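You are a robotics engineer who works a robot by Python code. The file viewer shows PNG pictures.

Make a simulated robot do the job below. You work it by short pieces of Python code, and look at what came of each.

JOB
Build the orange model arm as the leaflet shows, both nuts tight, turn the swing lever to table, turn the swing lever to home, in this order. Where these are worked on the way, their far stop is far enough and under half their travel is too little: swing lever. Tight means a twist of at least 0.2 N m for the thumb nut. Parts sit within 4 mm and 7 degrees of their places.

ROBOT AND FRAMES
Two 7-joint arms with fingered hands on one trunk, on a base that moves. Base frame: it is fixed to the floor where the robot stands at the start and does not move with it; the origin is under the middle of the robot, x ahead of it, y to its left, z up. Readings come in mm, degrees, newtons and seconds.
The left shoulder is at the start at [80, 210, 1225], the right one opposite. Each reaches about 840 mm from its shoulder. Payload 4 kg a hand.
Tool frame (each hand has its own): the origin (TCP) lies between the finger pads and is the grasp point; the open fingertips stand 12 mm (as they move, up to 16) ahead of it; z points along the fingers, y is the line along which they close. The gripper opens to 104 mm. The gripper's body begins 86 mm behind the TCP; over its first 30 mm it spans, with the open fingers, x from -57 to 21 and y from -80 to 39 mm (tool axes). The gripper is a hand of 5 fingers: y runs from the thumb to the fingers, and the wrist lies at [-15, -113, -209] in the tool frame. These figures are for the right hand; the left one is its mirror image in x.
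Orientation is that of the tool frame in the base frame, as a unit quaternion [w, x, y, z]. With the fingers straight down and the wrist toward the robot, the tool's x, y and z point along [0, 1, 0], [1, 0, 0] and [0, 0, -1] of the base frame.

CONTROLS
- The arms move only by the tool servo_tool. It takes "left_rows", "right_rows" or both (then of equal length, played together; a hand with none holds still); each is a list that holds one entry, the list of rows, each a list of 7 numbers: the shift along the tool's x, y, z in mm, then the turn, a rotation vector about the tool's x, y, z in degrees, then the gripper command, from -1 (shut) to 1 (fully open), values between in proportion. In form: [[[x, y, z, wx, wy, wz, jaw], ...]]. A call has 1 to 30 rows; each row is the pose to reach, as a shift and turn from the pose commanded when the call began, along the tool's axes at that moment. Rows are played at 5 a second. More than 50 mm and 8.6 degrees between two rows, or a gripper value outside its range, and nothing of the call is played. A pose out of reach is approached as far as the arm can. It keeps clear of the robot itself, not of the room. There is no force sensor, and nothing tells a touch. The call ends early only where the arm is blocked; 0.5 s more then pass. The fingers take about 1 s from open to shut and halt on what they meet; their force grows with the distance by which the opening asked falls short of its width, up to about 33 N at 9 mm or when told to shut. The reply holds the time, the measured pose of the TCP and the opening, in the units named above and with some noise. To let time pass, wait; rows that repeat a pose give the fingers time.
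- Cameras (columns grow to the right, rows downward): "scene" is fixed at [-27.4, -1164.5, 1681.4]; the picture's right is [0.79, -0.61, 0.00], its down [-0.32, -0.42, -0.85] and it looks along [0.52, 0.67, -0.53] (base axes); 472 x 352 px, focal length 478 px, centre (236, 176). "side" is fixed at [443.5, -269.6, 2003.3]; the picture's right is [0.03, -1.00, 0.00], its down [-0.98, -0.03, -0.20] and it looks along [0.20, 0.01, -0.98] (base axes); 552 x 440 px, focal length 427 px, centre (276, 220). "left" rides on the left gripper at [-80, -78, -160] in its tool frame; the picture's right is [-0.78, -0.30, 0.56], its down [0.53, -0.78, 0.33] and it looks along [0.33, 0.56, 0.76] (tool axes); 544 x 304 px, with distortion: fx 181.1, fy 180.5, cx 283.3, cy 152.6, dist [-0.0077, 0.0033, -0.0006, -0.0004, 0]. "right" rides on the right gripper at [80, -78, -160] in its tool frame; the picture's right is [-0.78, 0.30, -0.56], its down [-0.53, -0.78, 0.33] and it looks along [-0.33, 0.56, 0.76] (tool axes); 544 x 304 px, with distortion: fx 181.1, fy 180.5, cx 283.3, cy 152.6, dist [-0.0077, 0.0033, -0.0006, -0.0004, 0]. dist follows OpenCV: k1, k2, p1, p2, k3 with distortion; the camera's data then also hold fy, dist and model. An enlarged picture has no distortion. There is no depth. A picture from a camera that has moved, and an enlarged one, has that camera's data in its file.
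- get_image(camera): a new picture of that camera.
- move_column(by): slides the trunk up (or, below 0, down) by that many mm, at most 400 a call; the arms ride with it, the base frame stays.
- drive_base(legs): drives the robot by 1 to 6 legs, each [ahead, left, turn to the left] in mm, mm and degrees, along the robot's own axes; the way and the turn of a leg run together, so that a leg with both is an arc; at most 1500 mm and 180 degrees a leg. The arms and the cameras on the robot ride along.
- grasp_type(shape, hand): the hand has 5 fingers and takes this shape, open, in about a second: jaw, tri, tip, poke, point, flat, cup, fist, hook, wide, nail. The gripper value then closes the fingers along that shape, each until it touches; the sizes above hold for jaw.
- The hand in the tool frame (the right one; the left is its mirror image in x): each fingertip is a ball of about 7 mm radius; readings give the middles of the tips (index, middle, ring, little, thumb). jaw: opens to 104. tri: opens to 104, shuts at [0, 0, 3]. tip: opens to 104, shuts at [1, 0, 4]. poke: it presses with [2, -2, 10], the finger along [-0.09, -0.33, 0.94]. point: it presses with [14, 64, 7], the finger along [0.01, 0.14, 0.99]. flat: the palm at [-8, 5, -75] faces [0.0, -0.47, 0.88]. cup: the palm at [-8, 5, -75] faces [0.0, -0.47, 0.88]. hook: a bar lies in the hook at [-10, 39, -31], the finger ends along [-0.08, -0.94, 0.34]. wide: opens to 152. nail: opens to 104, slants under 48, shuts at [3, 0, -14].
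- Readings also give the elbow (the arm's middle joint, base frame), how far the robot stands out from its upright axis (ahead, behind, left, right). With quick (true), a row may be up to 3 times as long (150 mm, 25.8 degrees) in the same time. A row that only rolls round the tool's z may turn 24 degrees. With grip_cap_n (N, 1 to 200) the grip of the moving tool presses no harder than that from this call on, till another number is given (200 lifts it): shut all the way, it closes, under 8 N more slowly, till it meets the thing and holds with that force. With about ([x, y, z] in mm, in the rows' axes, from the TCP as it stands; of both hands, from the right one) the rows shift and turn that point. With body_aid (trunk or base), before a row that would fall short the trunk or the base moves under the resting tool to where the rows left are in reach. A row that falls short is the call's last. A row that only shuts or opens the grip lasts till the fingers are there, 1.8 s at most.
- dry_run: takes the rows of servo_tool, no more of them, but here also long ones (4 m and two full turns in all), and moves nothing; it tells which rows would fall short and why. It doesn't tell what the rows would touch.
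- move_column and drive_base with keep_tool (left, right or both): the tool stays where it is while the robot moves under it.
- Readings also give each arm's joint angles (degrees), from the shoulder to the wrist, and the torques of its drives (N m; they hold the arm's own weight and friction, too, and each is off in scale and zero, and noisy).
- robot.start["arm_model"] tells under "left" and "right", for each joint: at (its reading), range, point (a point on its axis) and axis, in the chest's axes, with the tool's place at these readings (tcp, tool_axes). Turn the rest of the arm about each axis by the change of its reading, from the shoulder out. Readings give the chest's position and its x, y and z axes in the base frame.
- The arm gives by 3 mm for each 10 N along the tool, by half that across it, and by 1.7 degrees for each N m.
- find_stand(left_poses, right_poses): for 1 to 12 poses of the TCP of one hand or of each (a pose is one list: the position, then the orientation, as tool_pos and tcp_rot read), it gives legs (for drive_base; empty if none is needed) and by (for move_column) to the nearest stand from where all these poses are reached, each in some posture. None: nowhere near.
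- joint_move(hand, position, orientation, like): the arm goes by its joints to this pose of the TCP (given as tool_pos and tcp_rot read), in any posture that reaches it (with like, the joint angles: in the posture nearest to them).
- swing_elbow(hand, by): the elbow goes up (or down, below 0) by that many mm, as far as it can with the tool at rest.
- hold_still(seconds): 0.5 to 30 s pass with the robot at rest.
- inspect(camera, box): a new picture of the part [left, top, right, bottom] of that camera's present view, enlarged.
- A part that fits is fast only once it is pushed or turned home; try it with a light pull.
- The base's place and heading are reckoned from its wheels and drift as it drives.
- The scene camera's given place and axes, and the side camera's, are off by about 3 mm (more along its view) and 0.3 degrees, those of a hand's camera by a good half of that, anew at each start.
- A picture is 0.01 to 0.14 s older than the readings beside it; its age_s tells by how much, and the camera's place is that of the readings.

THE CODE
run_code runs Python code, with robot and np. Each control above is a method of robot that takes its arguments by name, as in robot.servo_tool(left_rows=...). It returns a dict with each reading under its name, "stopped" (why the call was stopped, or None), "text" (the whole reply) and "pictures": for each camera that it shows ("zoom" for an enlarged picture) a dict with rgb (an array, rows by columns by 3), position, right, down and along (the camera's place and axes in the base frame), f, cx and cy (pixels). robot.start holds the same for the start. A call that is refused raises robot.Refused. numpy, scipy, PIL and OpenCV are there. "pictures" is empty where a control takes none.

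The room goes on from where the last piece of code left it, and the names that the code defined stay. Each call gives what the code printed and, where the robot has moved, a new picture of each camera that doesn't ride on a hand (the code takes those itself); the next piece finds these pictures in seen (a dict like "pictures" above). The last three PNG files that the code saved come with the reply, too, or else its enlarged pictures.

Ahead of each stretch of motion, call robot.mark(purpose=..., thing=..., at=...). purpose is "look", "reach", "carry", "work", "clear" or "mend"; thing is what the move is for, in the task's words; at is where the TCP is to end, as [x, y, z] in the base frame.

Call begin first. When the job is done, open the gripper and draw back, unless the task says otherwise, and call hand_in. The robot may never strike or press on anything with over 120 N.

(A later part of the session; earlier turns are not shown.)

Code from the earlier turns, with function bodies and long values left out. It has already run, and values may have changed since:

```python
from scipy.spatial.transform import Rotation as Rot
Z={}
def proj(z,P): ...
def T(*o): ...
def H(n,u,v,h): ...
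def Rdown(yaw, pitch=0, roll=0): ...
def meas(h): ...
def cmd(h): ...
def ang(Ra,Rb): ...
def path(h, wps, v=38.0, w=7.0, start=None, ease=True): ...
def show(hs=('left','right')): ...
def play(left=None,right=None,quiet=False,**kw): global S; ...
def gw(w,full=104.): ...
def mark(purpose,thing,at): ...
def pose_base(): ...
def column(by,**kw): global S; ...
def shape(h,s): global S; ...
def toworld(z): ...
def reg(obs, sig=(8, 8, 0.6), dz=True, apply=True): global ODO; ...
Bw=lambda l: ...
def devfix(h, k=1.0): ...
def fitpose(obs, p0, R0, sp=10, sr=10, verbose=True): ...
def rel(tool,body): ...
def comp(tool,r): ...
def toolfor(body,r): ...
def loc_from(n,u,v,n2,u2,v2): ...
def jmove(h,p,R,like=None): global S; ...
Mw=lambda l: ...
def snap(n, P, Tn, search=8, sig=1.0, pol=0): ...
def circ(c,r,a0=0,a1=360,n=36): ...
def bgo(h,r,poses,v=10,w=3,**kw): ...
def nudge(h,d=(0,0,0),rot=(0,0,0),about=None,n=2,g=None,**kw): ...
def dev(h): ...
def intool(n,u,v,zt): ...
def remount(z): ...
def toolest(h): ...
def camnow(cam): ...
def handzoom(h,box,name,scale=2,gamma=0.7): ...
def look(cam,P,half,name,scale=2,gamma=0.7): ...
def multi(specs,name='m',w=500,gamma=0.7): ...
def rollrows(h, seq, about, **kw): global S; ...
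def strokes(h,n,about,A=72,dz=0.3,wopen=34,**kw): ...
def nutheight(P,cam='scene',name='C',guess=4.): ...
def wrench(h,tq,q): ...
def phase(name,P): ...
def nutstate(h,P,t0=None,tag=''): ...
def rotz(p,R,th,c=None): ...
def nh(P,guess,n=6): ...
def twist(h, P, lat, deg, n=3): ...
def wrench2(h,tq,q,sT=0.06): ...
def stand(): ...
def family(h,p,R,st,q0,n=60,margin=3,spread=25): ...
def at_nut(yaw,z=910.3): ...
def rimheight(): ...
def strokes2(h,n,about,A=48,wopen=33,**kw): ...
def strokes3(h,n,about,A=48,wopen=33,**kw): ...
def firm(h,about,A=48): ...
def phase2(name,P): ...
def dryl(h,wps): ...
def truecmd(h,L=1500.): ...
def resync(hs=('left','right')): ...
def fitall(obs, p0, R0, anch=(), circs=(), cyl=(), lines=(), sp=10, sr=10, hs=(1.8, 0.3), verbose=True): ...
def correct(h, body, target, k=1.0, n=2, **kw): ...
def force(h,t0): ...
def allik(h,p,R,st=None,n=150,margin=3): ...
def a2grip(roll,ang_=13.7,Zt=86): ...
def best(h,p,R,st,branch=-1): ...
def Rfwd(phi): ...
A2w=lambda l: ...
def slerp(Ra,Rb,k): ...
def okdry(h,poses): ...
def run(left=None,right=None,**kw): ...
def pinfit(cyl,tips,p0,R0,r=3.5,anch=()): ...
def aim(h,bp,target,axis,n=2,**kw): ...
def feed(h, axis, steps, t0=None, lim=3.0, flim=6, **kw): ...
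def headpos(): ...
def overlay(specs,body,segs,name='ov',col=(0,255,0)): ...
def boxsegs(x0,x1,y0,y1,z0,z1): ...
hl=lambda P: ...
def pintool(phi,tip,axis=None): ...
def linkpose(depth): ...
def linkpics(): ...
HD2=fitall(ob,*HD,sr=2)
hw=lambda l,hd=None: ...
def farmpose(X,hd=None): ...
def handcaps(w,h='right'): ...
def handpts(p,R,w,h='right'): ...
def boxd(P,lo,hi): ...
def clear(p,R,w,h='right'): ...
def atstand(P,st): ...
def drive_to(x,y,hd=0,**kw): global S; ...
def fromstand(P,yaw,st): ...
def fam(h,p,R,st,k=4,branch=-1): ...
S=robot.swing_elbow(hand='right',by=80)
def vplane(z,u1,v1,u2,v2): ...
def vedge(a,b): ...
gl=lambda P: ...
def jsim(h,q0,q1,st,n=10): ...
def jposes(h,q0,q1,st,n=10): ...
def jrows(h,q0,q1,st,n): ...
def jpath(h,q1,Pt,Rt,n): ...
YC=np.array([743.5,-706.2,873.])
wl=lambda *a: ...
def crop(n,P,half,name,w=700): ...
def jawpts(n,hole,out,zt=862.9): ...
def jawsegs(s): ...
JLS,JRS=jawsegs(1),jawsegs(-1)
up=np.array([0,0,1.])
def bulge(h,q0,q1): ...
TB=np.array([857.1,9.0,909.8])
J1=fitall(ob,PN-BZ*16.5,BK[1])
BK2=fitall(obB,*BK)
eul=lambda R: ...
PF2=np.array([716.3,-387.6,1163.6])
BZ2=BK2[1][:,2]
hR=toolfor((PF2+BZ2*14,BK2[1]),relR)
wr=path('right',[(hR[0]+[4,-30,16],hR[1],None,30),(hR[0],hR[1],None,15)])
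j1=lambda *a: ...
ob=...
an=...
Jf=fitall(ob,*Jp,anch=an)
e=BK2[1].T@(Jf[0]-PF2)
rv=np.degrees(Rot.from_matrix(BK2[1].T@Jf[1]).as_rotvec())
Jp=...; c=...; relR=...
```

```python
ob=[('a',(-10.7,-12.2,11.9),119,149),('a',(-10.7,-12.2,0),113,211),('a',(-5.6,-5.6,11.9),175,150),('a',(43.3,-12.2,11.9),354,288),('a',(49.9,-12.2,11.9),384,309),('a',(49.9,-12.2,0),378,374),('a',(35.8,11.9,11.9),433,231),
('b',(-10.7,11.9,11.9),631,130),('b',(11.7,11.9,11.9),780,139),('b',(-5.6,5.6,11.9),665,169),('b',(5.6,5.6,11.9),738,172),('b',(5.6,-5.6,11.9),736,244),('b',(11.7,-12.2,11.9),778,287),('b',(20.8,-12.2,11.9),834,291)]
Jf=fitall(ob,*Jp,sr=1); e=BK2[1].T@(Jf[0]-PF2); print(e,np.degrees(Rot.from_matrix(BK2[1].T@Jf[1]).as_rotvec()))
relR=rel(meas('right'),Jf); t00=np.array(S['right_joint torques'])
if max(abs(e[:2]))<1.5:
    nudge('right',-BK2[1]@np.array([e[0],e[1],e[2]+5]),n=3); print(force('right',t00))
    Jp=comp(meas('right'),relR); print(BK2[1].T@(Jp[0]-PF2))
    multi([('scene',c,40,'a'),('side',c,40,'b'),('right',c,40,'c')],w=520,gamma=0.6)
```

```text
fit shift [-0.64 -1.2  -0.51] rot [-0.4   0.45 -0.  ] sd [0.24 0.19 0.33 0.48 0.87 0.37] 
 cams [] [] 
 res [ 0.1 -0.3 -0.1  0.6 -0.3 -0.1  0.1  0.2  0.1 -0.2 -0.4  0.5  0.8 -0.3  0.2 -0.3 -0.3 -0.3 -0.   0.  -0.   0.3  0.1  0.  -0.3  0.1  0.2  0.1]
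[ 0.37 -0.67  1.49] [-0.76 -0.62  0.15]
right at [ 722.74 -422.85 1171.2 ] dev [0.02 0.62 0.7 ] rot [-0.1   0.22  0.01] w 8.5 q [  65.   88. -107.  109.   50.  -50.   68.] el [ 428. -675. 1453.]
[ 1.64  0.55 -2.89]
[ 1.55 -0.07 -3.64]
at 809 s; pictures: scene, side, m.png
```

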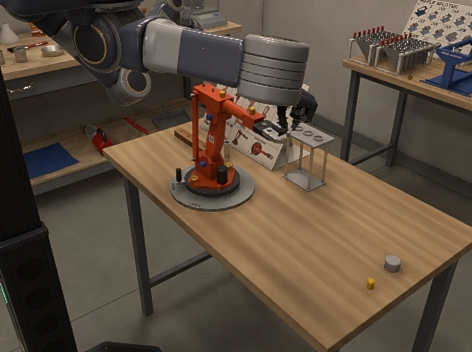

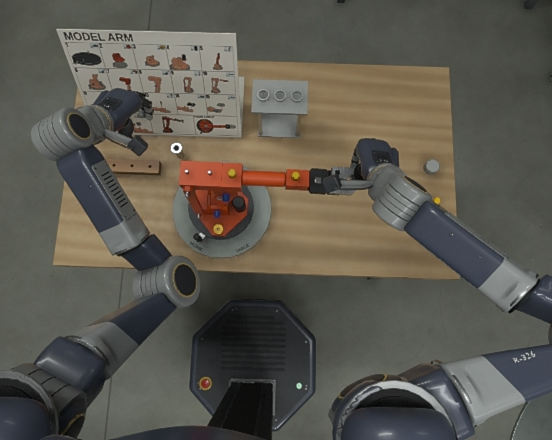

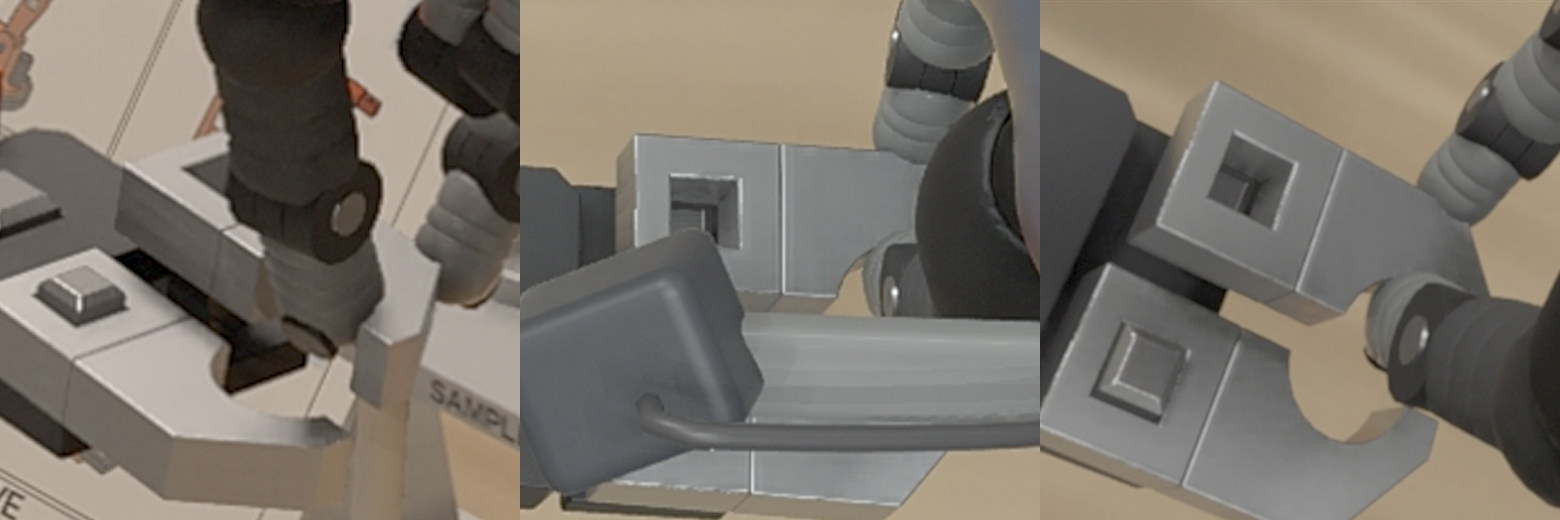

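```python
ob=[('a',(-10.7,-12.2,11.9),123,165),('a',(-10.7,-12.2,0),115,226),('a',(-5.6,-5.6,11.9),181,168),('a',(11.7,-12.2,11.9),220,231),('a',(43.3,-12.2,11.9),360,325),('a',(49.9,-12.2,11.9),389,344),('a',(49.9,-12.2,0),381,409),('a',(35.8,11.9,11.9),440,266),
('b',(-10.7,11.9,11.9),637,135),('b',(11.7,11.9,11.9),782,145),('b',(-5.6,5.6,11.9),670,175),('b',(5.6,5.6,11.9),741,178),('b',(5.6,-5.6,11.9),740,250),('b',(11.7,-12.2,11.9),782,293),('b',(20.8,-12.2,11.9),838,296),('b',(-10.7,11.9,0),617,156)]
Jf=fitall(ob,*Jp,sr=5); e=BK2[1].T@(Jf[0]-PF2); print(e,np.degrees(Rot.from_matrix(BK2[1].T@Jf[1]).as_rotvec()))
hc=Jf[0]+Jf[1]@[0,0,6]
multi([('side',hc,14,'b2'),('right',hc,14,'c2')],w=700,gamma=0.55,name='m1')
pegS=boxsegs(-5,5,-5,5,-16,-1.5)+boxsegs(-3.5,3.5,-3.5,3.5,0,0.01)
overlay(['b2','c2'],(PF2,BK2[1]),pegS)
```

```text
fit shift [-0.44  0.38  2.13] rot [3.41 0.29 0.55] sd [0.26 0.17 0.38 0.49 1.43 0.41] 
 cams [] [] 
 res [ 0.3 -0.2 -0.   0.6 -0.4  0.   0.2 -0.3  0.  -0.1  0.1  0.1 -0.5  0.5  0.4 -0.7  0.  -0.3 -0.3 -0.2 -0.1 -0.1  0.   0.3  0.2 -0.1 -0.3  0.1  0.   0.3  0.1  0.4]
[ 1.03 -0.53 -1.54] [-1.14  2.77  0.71]
at 809 s; pictures: m1.png, ov.png
```

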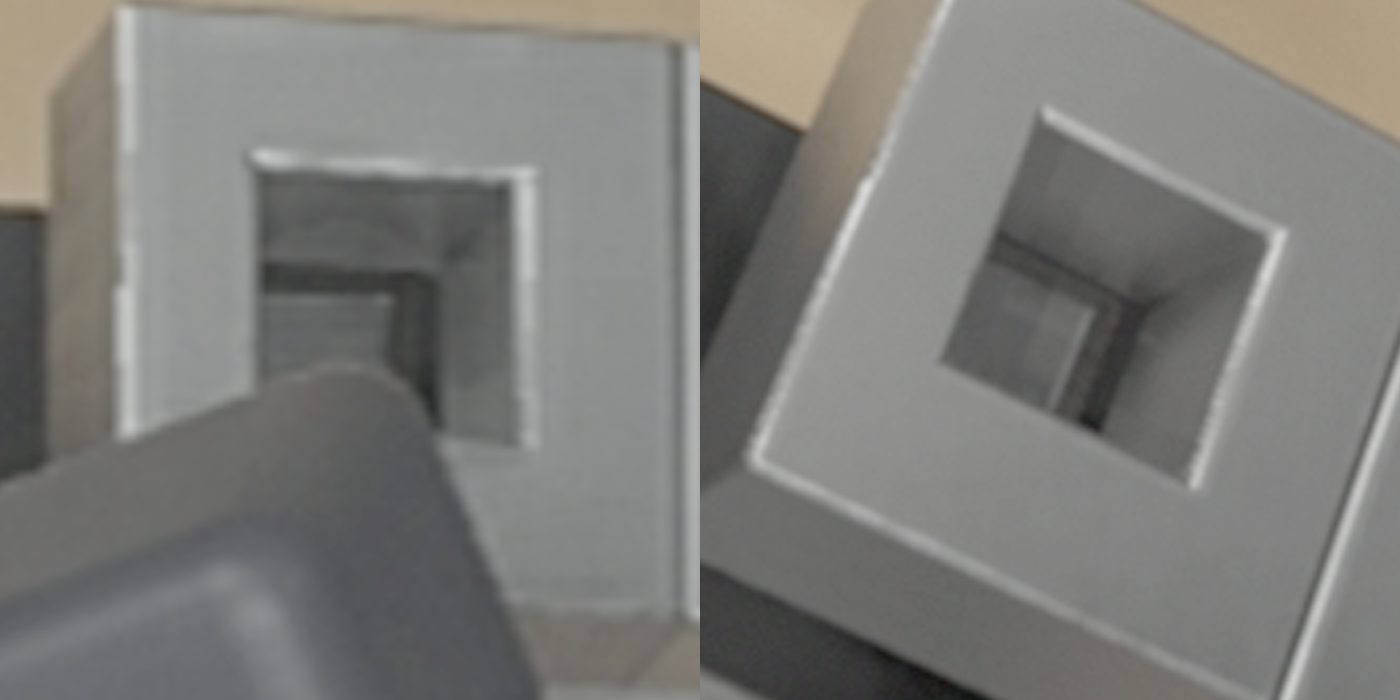

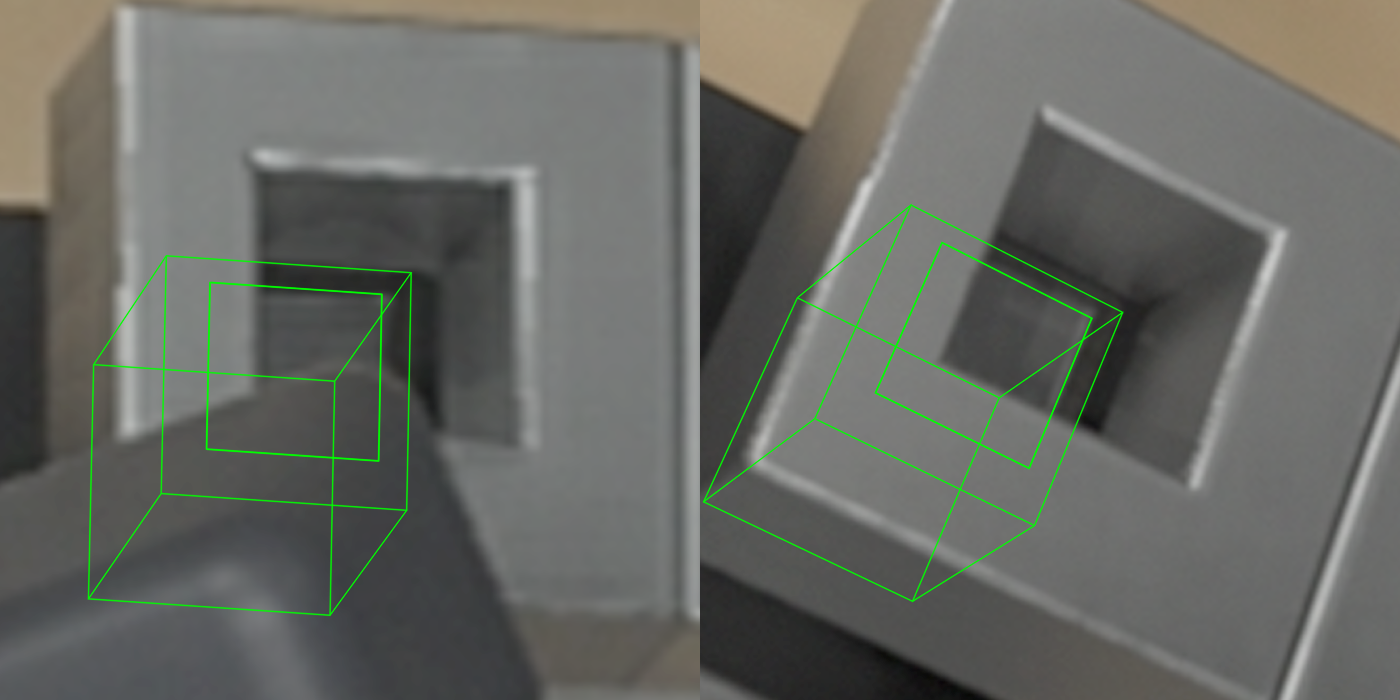

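```python
relR=rel(meas('right'),Jf)
nudge('right',BK2[1]@np.array([-0.9,0.5,-3.0]),rot=BK2[1]@np.array([0.8,-2.2,-0.5]),about=Jf[0],n=3); print(force('right',t00))
Jp=comp(meas('right'),relR); print(BK2[1].T@(Jp[0]-PF2))
multi([('scene',c,40,'a'),('side',c,40,'b'),('right',c,40,'c')],w=520,gamma=0.6)
overlay(['a','b','c'],Jp,JRS)
```

```text
right at [ 722.63 -423.25 1169.8 ] dev [-0.15 -1.17  0.8 ] rot [ 0.28 -0.09  0.08] w 8.5 q [  64.   87. -107.  110.   46.  -52.   70.] el [ 434. -677. 1444.]
[ 0.84  0.4  -2.41]
[ 1.86 -0.16 -4.1 ]
at 810 s; pictures: scene, side, m.png, ov.png
```

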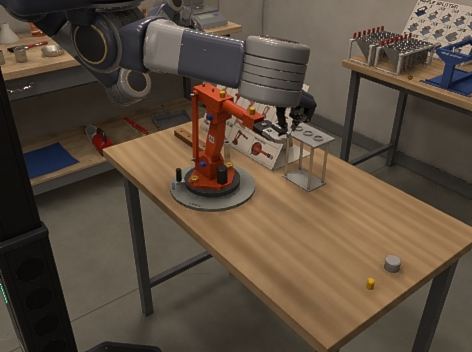

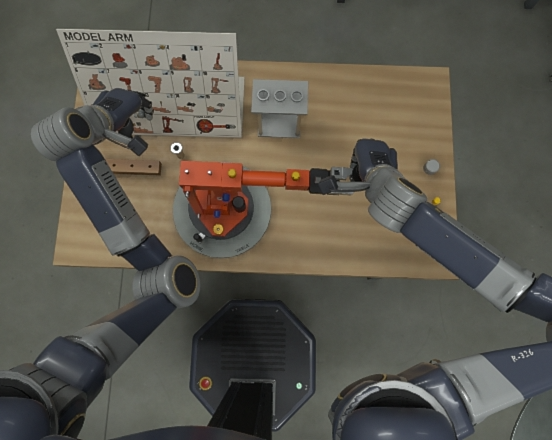

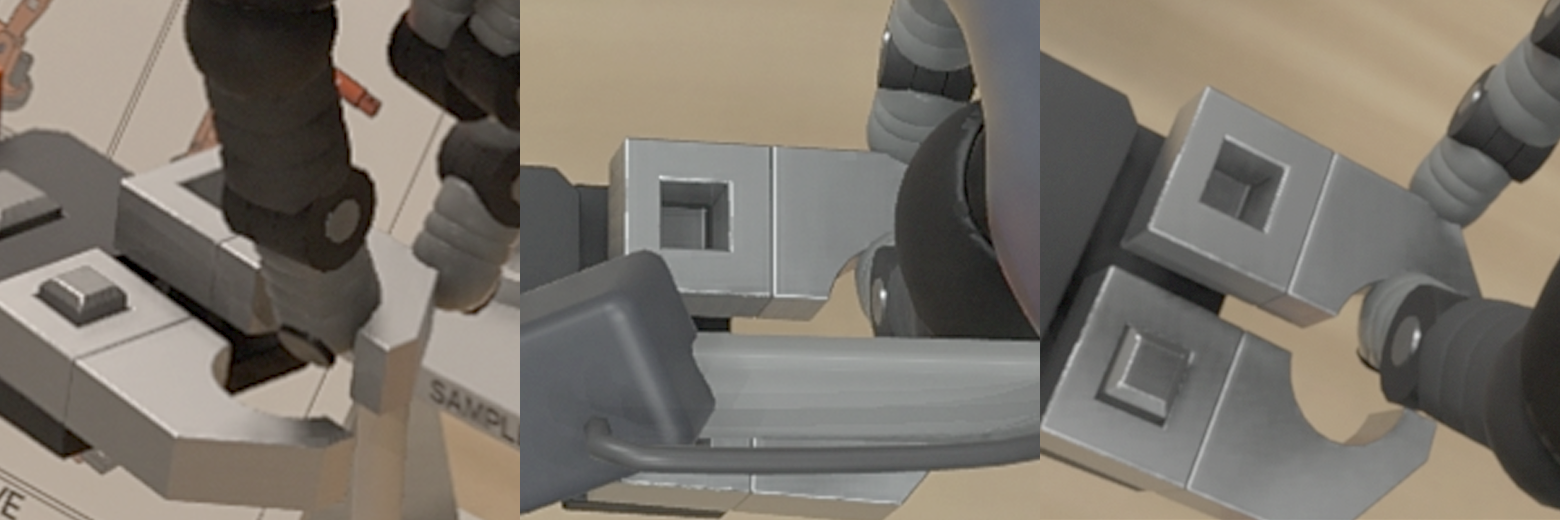

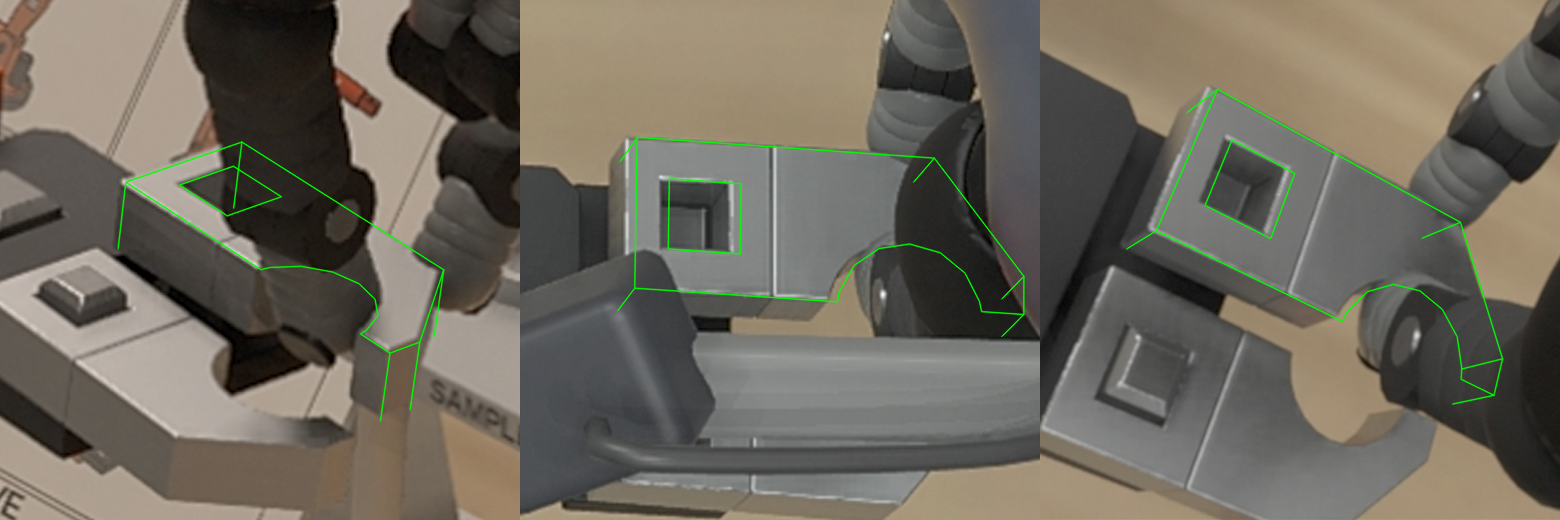

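```python
nudge('right',BK2[1]@np.array([-0.5,0,-8.0]),n=4); print(force('right',t00))
Jp=comp(meas('right'),relR); print(BK2[1].T@(Jp[0]-PF2))
multi([('scene',c,40,'a'),('side',c,40,'b'),('right',c,40,'c')],w=520,gamma=0.6)
overlay(['a','b','c'],Jp,JRS)
```

```text
right at [ 721.69 -420.82 1161.1 ] dev [-1.1   0.19  0.04] rot [ 0.21  0.   -0.07] w 8.5 q [  63.   86. -108.  110.   45.  -52.   71.] el [ 434. -676. 1440.]
[-0.09  1.02 -0.9 ]
[  0.07  -1.06 -12.99]
at 811 s; pictures: scene, side, m.png, ov.png
```

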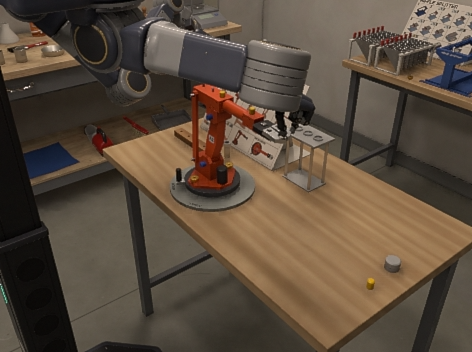

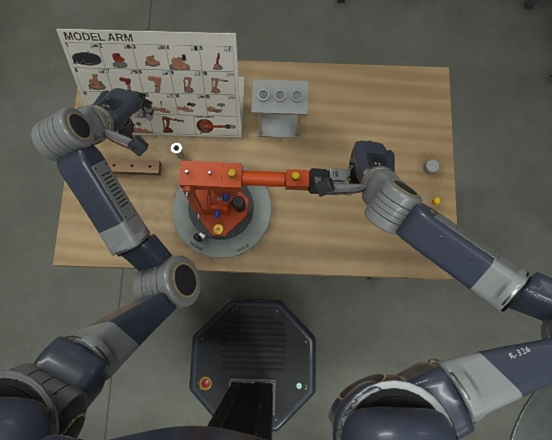

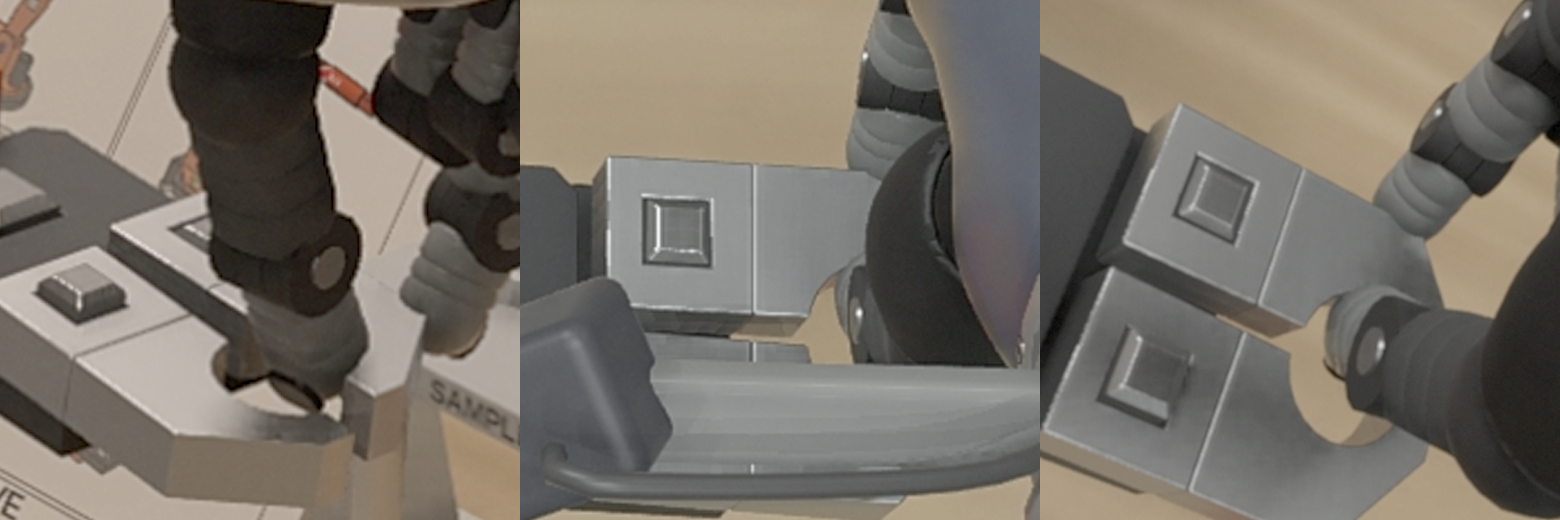

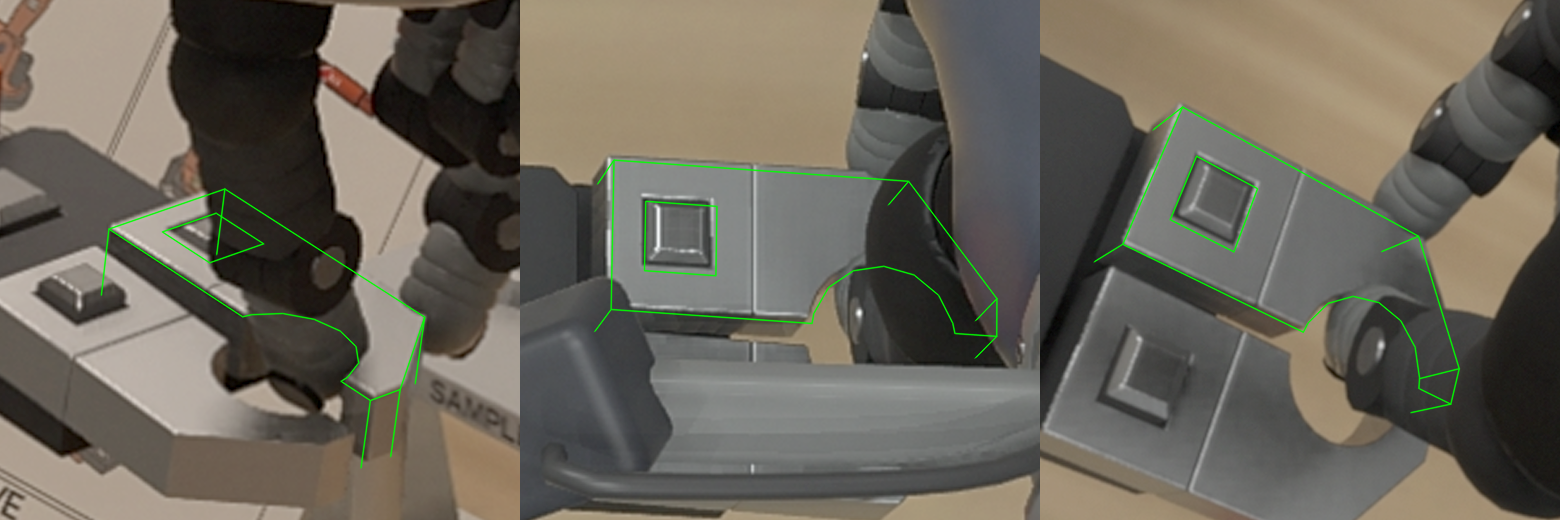

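```python
mark('work','jaw',cmd('right')[0]-BZ2*7)
nudge('right',BK2[1]@np.array([0,0,-7.0]),n=3); print(force('right',t00))
Jp=comp(meas('right'),relR); print(BK2[1].T@(Jp[0]-PF2),S['right_fingertips'])
multi([('scene',c,40,'a'),('side',c,40,'b'),('right',c,40,'c')],w=520,gamma=0.6)
```

```text
right at [ 722.27 -421.64 1155.1 ] dev [-0.52 -1.12  1.03] rot [ 0.21  0.   -0.07] w 8.6 q [  63.   85. -108.  110.   43.  -52.   71.] el [ 434. -673. 1437.]
[-1.34  1.55 -0.73]
[  1.3   -0.46 -18.92] [[0.8, 11.9, 4.4], [-8.2, -1.7, -59.2], [-25.1, -3.9, -66.6], [-37.2, -4.9, -70.3], [-0.3, -12.8, 3.3]]
at 812 s; pictures: scene, side, m.png
```

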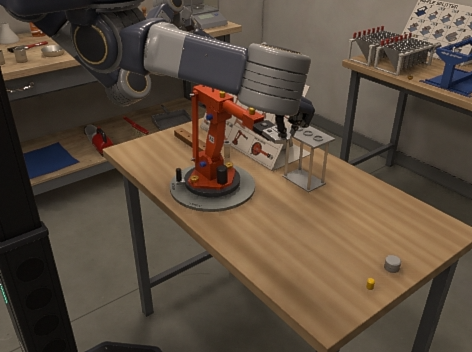

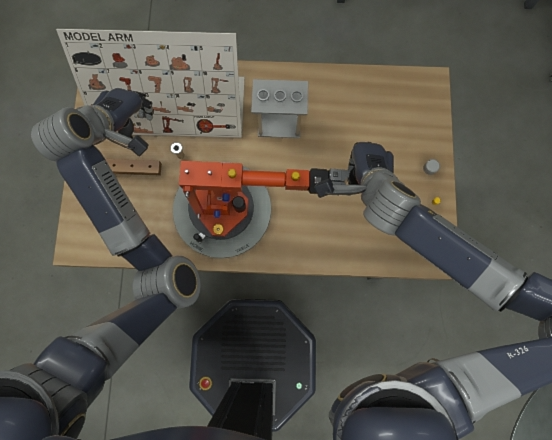

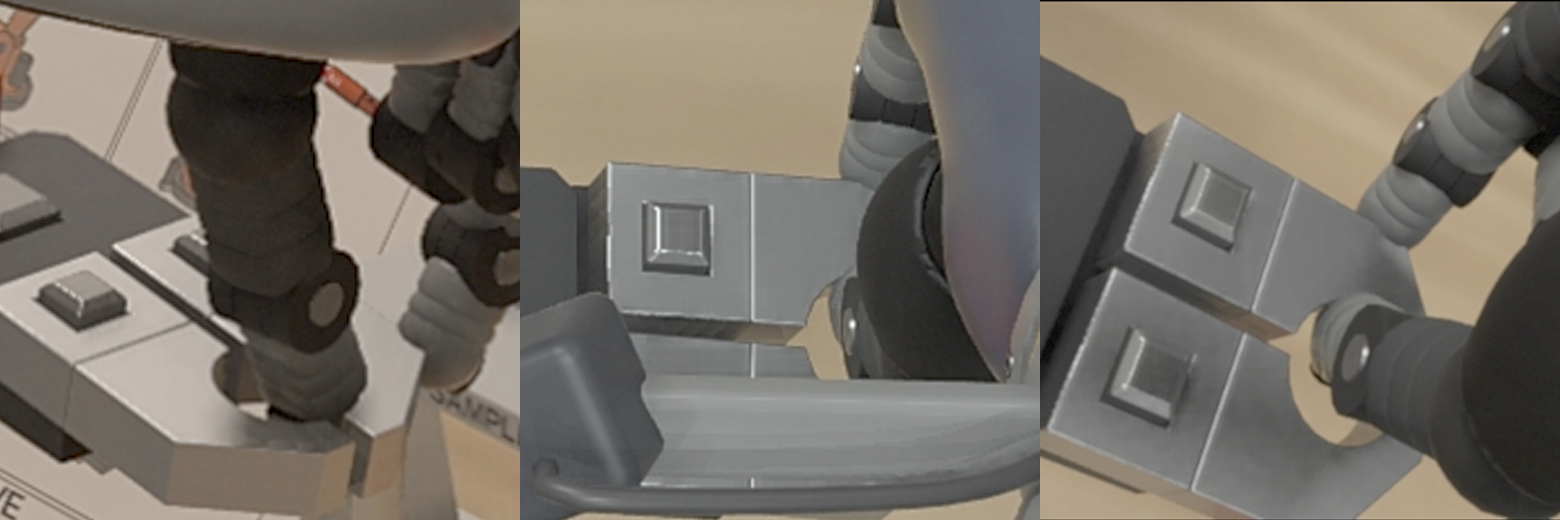

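```python
p0,R0=cmd('right'); p1=p0+BZ2*1.0
mark('clear','jaw',p1+[0,0,45])
play(right=[(p1,R0,gw(14)),(p1,R0,gw(20)),(p1,R0,gw(20)),(p1,R0,gw(20))]+path('right',[(p1+BZ2*16,R0,gw(20),7),(p1+[0,-8,50],R0,gw(34),25)],start=(p1,R0,gw(20))))
c=PF2+[-14,-15,-8]
multi([('scene',c,45,'a'),('side',c,45,'b'),('right',c,45,'c')],w=520,gamma=0.6)
GC=np.array([841.1,-696.6,877.4])
multi([('scene',(GC+YC)/2-[0,0,10],80,'cs'),('side',(GC+YC)/2-[0,0,10],80,'ct')],w=760,gamma=0.6,name='caps')
```

```text
right at [ 722.31 -427.94 1206.4 ] dev [-0.48  0.64  1.33] rot [ 0.21  0.   -0.07] w 30.4 q [  65.   93. -102.  112.   55.  -53.   67.] el [ 427. -676. 1476.]
at 815 s; pictures: scene, side, m.png, caps.png
```

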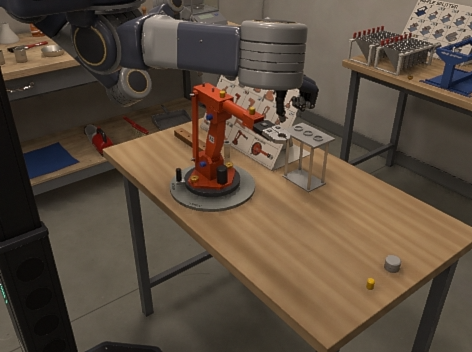

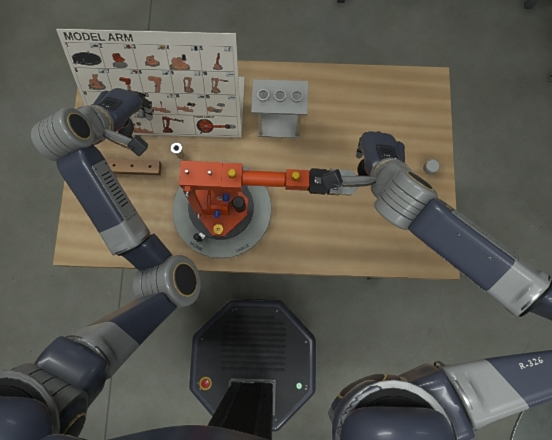

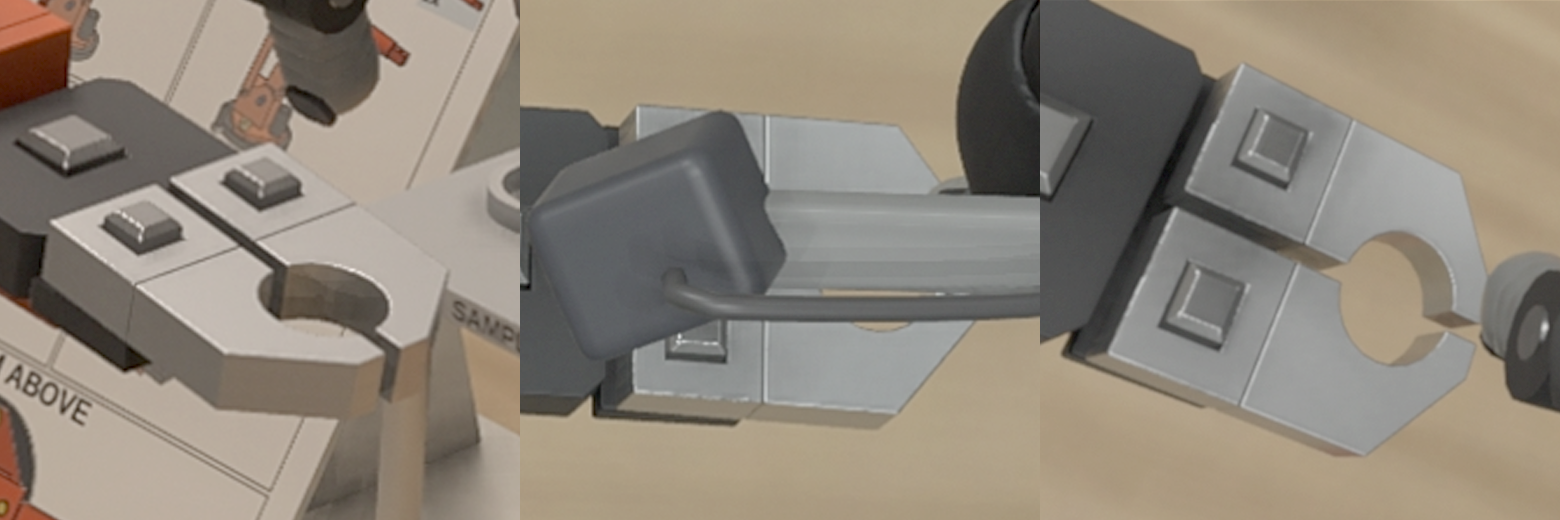

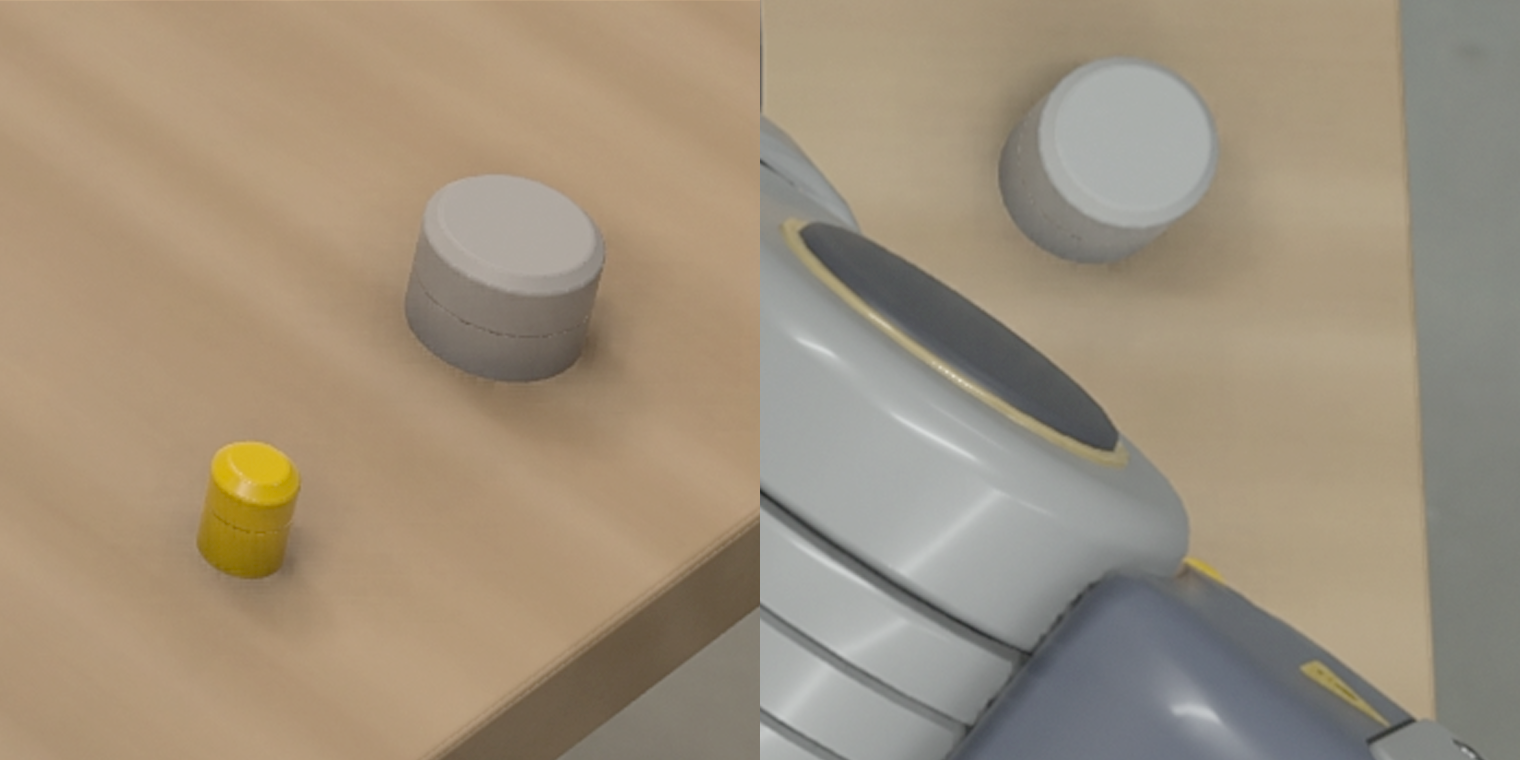

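```python
print(T('cs',513,226,'ct',1131,138), H('cs',254,464,873))
st=stand()
for zc in (1456,1400,1350,1310):
    s_=(st[0],st[1],st[2],zc); print(zc)
    for yw in (0,-20,-40):
        print('  tube',yw,best('left',TB,Rdown(yw),s_), best('left',TB,Rdown(yw,12),s_))
    for yw in (-20,-40,-60):
        print('  grey',yw,best('right',GC-[0,0,5],Rdown(yw),s_),' yellow',best('right',YC-[0,0,4],Rdown(yw),s_))
```

```text
(array([ 840.97, -696.73,  878.11]), [0.22, 0.22]) [ 743.89 -705.35  873.  ]
1456
  tube 0 [ -21.   44.   68.   35.  -26.  -30.  -30.  482.  -67. 1236.] [ -29.   42.   85.   42.    3.  -21.  -68.  465.  -92. 1233.]
  tube -20 [ -12.   47.   69.   29.  -13.  -38.  -64.  504.  -42. 1247.] [ -16.   43.   78.   35.   11.  -38.  -89.  486.  -53. 1234.]
  tube -40 [   2.   53.   71.   11.  -19.  -44.  -84.  535.   11. 1273.] [   2.   49.   74.   15.    1.  -48. -104.  521.   13. 1256.]
  grey -20 None  yellow [  26.   54.  119.   26.  -41.  -26.  -86.  535. -491. 1290.]
  grey -40 None  yellow [  57.   50. -104.   31.   32.  -21.   63.  417. -604. 1267.]
  grey -60 None  yellow [  48.   53. -115.   28.   36.  -33.   93.  457. -593. 1285.]
1400
  tube 0 [ -28.   46.   72.   50.  -26.  -41.  -33.  477.  -96. 1189.] [ -34.   37.   70.   56.   -4.  -31.  -42.  433.  -92. 1156.]
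  tube -20 [ -21.   50.   75.   45.  -17.  -49.  -63.  502.  -77. 1203.] [ -24.   44.   78.   51.    6.  -47.  -79.  476.  -80. 1180.]
  tube -40 [  -9.   51.   63.   33.   -8.  -58.  -80.  520.  -31. 1205.] [ -10.   50.   76.   37.    1.  -60.  -97.  517.  -36. 1203.]
  grey -20 [  32.   59.  143.    4. -119.  -22.  -32.  536. -528. 1261.]  yellow [  14.   54.  101.   45.  -26.  -40.  -76.  546. -435. 1228.]
  grey -40 [  23.   59.  110.   10. -114.  -20.   15.  551. -481. 1252.]  yellow [   6.   53.  100.   48.  -36.  -28.  -46.  544. -402. 1222.]
  grey -60 None  yellow [  60.   52.  -97.   46.   21.  -47.   83.  408. -615. 1218.]
1350
  tube 0 [ -29.   44.   62.   59.  -22.  -51.  -27.  467.  -93. 1129.] [ -36.   36.   64.   66.   -8.  -40.  -33.  425.  -92. 1102.]
  tube -20 [ -24.   50.   69.   54.  -15.  -58.  -58.  496.  -86. 1151.] [ -26.   40.   66.   61.    7.  -54.  -66.  460.  -78. 1117.]
  tube -40 [ -16.   56.   73.   44.  -17.  -66.  -81.  529.  -62. 1177.] [ -13.   47.   64.   49.    8.  -68.  -87.  502.  -45. 1140.]
  grey -20 [  18.   64.  104.   28.  -57.  -32.  -52.  569. -463. 1226.]  yellow [   8.   54.   93.   56.  -24.  -49.  -69.  548. -410. 1178.]
  grey -40 [  13.   68.  117.   30.  -94.  -21.  -12.  581. -445. 1247.]  yellow [   0.   51.   90.   59.  -33.  -39.  -38.  536. -378. 1163.]
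  grey -60 [  37.   67. -117.   24.   61.  -41.   79.  519. -578. 1243.]  yellow [  -4.   52.   90.   57.  -59.  -34.    3.  537. -363. 1166.]
1310
  tube 0 [  35.   60.  -87.   65.   38.  -50.   40.  495.  188. 1160.] [  37.   38.  -63.   72.   11.  -46.   30.  427.  141. 1067.]
  tube -20 [  30.   46.  -52.   60.   40.  -55.   -9.  466.  139. 1092.] [  41.   42.  -64.   67.   43.  -40.   -9.  429.  161. 1080.]
  tube -40 [  21.   45.  -28.   51.   45.  -65.  -45.  481.  102. 1087.] [  21.   38.  -19.   56.   51.  -60.  -57.  451.   89. 1061.]
  grey -20 [  14.   71.  110.   37.  -59.  -36.  -56.  585. -447. 1218.]  yellow [   6.   51.   80.   63.  -19.  -57.  -60.  533. -400. 1118.]
  grey -40 [   7.   67.   99.   40.  -70.  -31.  -17.  580. -411. 1196.]  yellow [  -2.   50.   82.   66.  -31.  -47.  -33.  530. -371. 1116.]
  grey -60 [  43.   70. -106.   34.   50.  -49.   79.  501. -603. 1212.]  yellow [  -5.   50.   80.   64.  -52.  -44.    4.  526. -356. 1114.]
at 815 s; pictures: none, as the robot has not moved
```

```python
GC=np.array([841.0,-696.7,877.8])
mark('reach','sample tube and grey cap',TB)
shape('right','tri')
DZ=135
gT=(TB+[0,0,0.5],Rdown(-42)); gG=(GC+[0,0,-6],Rdown(-55))
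wr=path('right',[(np.array([745,-520,1200.]),Rdown(-12),gw(85)),(np.array([815,-660,1100.]),Rdown(-42),gw(62)),(gG[0]+up*(DZ+30),gG[1],gw(58))])
wlf=path('left',[(np.array([845,14,1130.]),Rdown(-36),gw(44)),(gT[0]+up*(DZ+27),gT[1],gw(44))],v=16,w=4)
print(len(wr),len(wlf),min((clear(p,R,52*(g+1),'right')[1],i) for i,(p,R,g) in enumerate(wr[1:])),min((clear(p,R,44,'left')[1],i) for i,(p,R,g) in enumerate(wlf)),[clear(gT[0]+up*k,gT[1],44,'left') for k in (0,50,100)])
run(left=wlf,right=wr)
```

```text
[[9.1, 58.1, 2.6], [-8.7, 54.4, 3.8], [-25.2, -6.3, -55.5], [-35.6, -8.6, -61.2], [0.6, -58.5, 1.4]]
11 10 (37.6, 0) (7.4, 9) [('leaf', 6.4, 86.3), ('leaf', 6.4, 136.3), ('leaf', 6.4, 186.3)]
left at [ 857.31    9.26 1075.  ] dev [0.21 0.26 2.7 ] rot [-0.09  0.21  0.34] w 45.0 q [-10.  49.  43.  54.   3. -79. -68.] el [ 506.  -24. 1251.]
right at [ 841.26 -697.67 1036.3 ] dev [ 0.26 -0.97 -0.5 ] rot [-0.04 -0.25  0.26] w 57.7 q [  47.   73. -109.   43.   51.  -48.   77.] el [ 499. -622. 1376.]
at 820 s; pictures: scene, side
```

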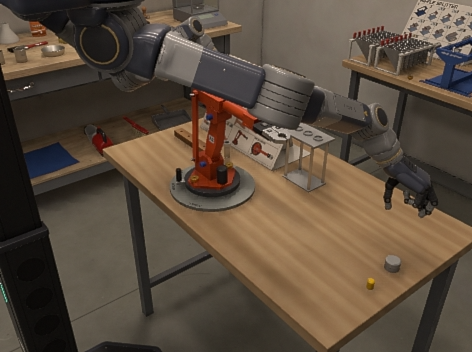

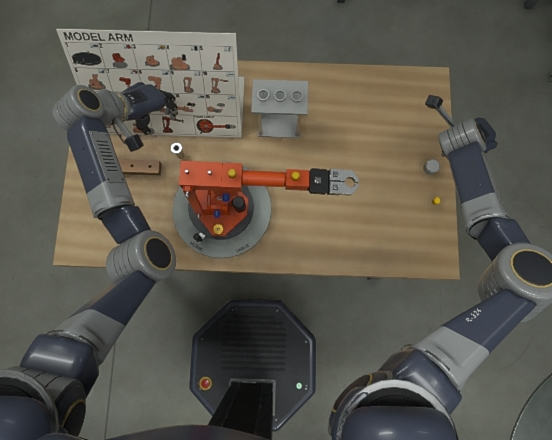

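```python
Z['ra']=dict(Z['a'])
multi([('side',PF2+[-14,-20,-8],45,'rb'),('side',HD2[0]+HD2[1]@[-45,0,62],45,'hb')],w=760,name='ring')
column(-DZ); show()
multi([('scene',TB+[0,0,-10],55,'a'),('side',TB,55,'b'),('left',TB+[0,0,-12],55,'c')],w=520,name='mL',gamma=0.65)
multi([('scene',GC,55,'d'),('side',GC,55,'e'),('right',GC,55,'f')],w=520,name='mR',gamma=0.65)
for h,ns,P in (('left','abc',TB),('right','def',GC)):
    p,R=meas(h)
    for n in ns: print(n,np.round(proj(Z[n],P)),[np.round(proj(Z[n],p+R@np.array(S[h+'_fingertips'][i]))).tolist() for i in (0,1,4)])
```

```text
None [225.4, -195.0, 1320.3]
left at [856.42   9.48 941.1 ] dev [-0.5   0.47  1.83] rot [-0.04  0.11  0.33] w 45.0 q [-11.  49.  44.  55.   2. -79. -68.] el [ 505.  -30. 1114.]
right at [ 841.37 -697.17  902.8 ] dev [1.01 0.32 1.1 ] rot [0.   0.01 0.25] w 57.7 q [  47.   73. -109.   43.   52.  -48.   77.] el [ 497. -621. 1244.]
a [260. 218.] [[395.0, 129.0], [400.0, 89.0], [112.0, 97.0]]
b [780. 260.] [[884.0, 146.0], [819.0, 87.0], [643.0, 315.0]]
c [1273.  250.] [[1194.0, 71.0], [1120.0, 121.0], [1259.0, 384.0]]
d [260. 260.] [[459.0, 189.0], [459.0, 245.0], [99.0, 149.0]]
e [780. 260.] [[930.0, 102.0], [982.0, 171.0], [681.0, 320.0]]
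f [1300.  260.] [[1375.0, 70.0], [1438.0, 114.0], [1294.0, 424.0]]
at 822 s; pictures: scene, side, ring.png, mL.png, mR.png
```

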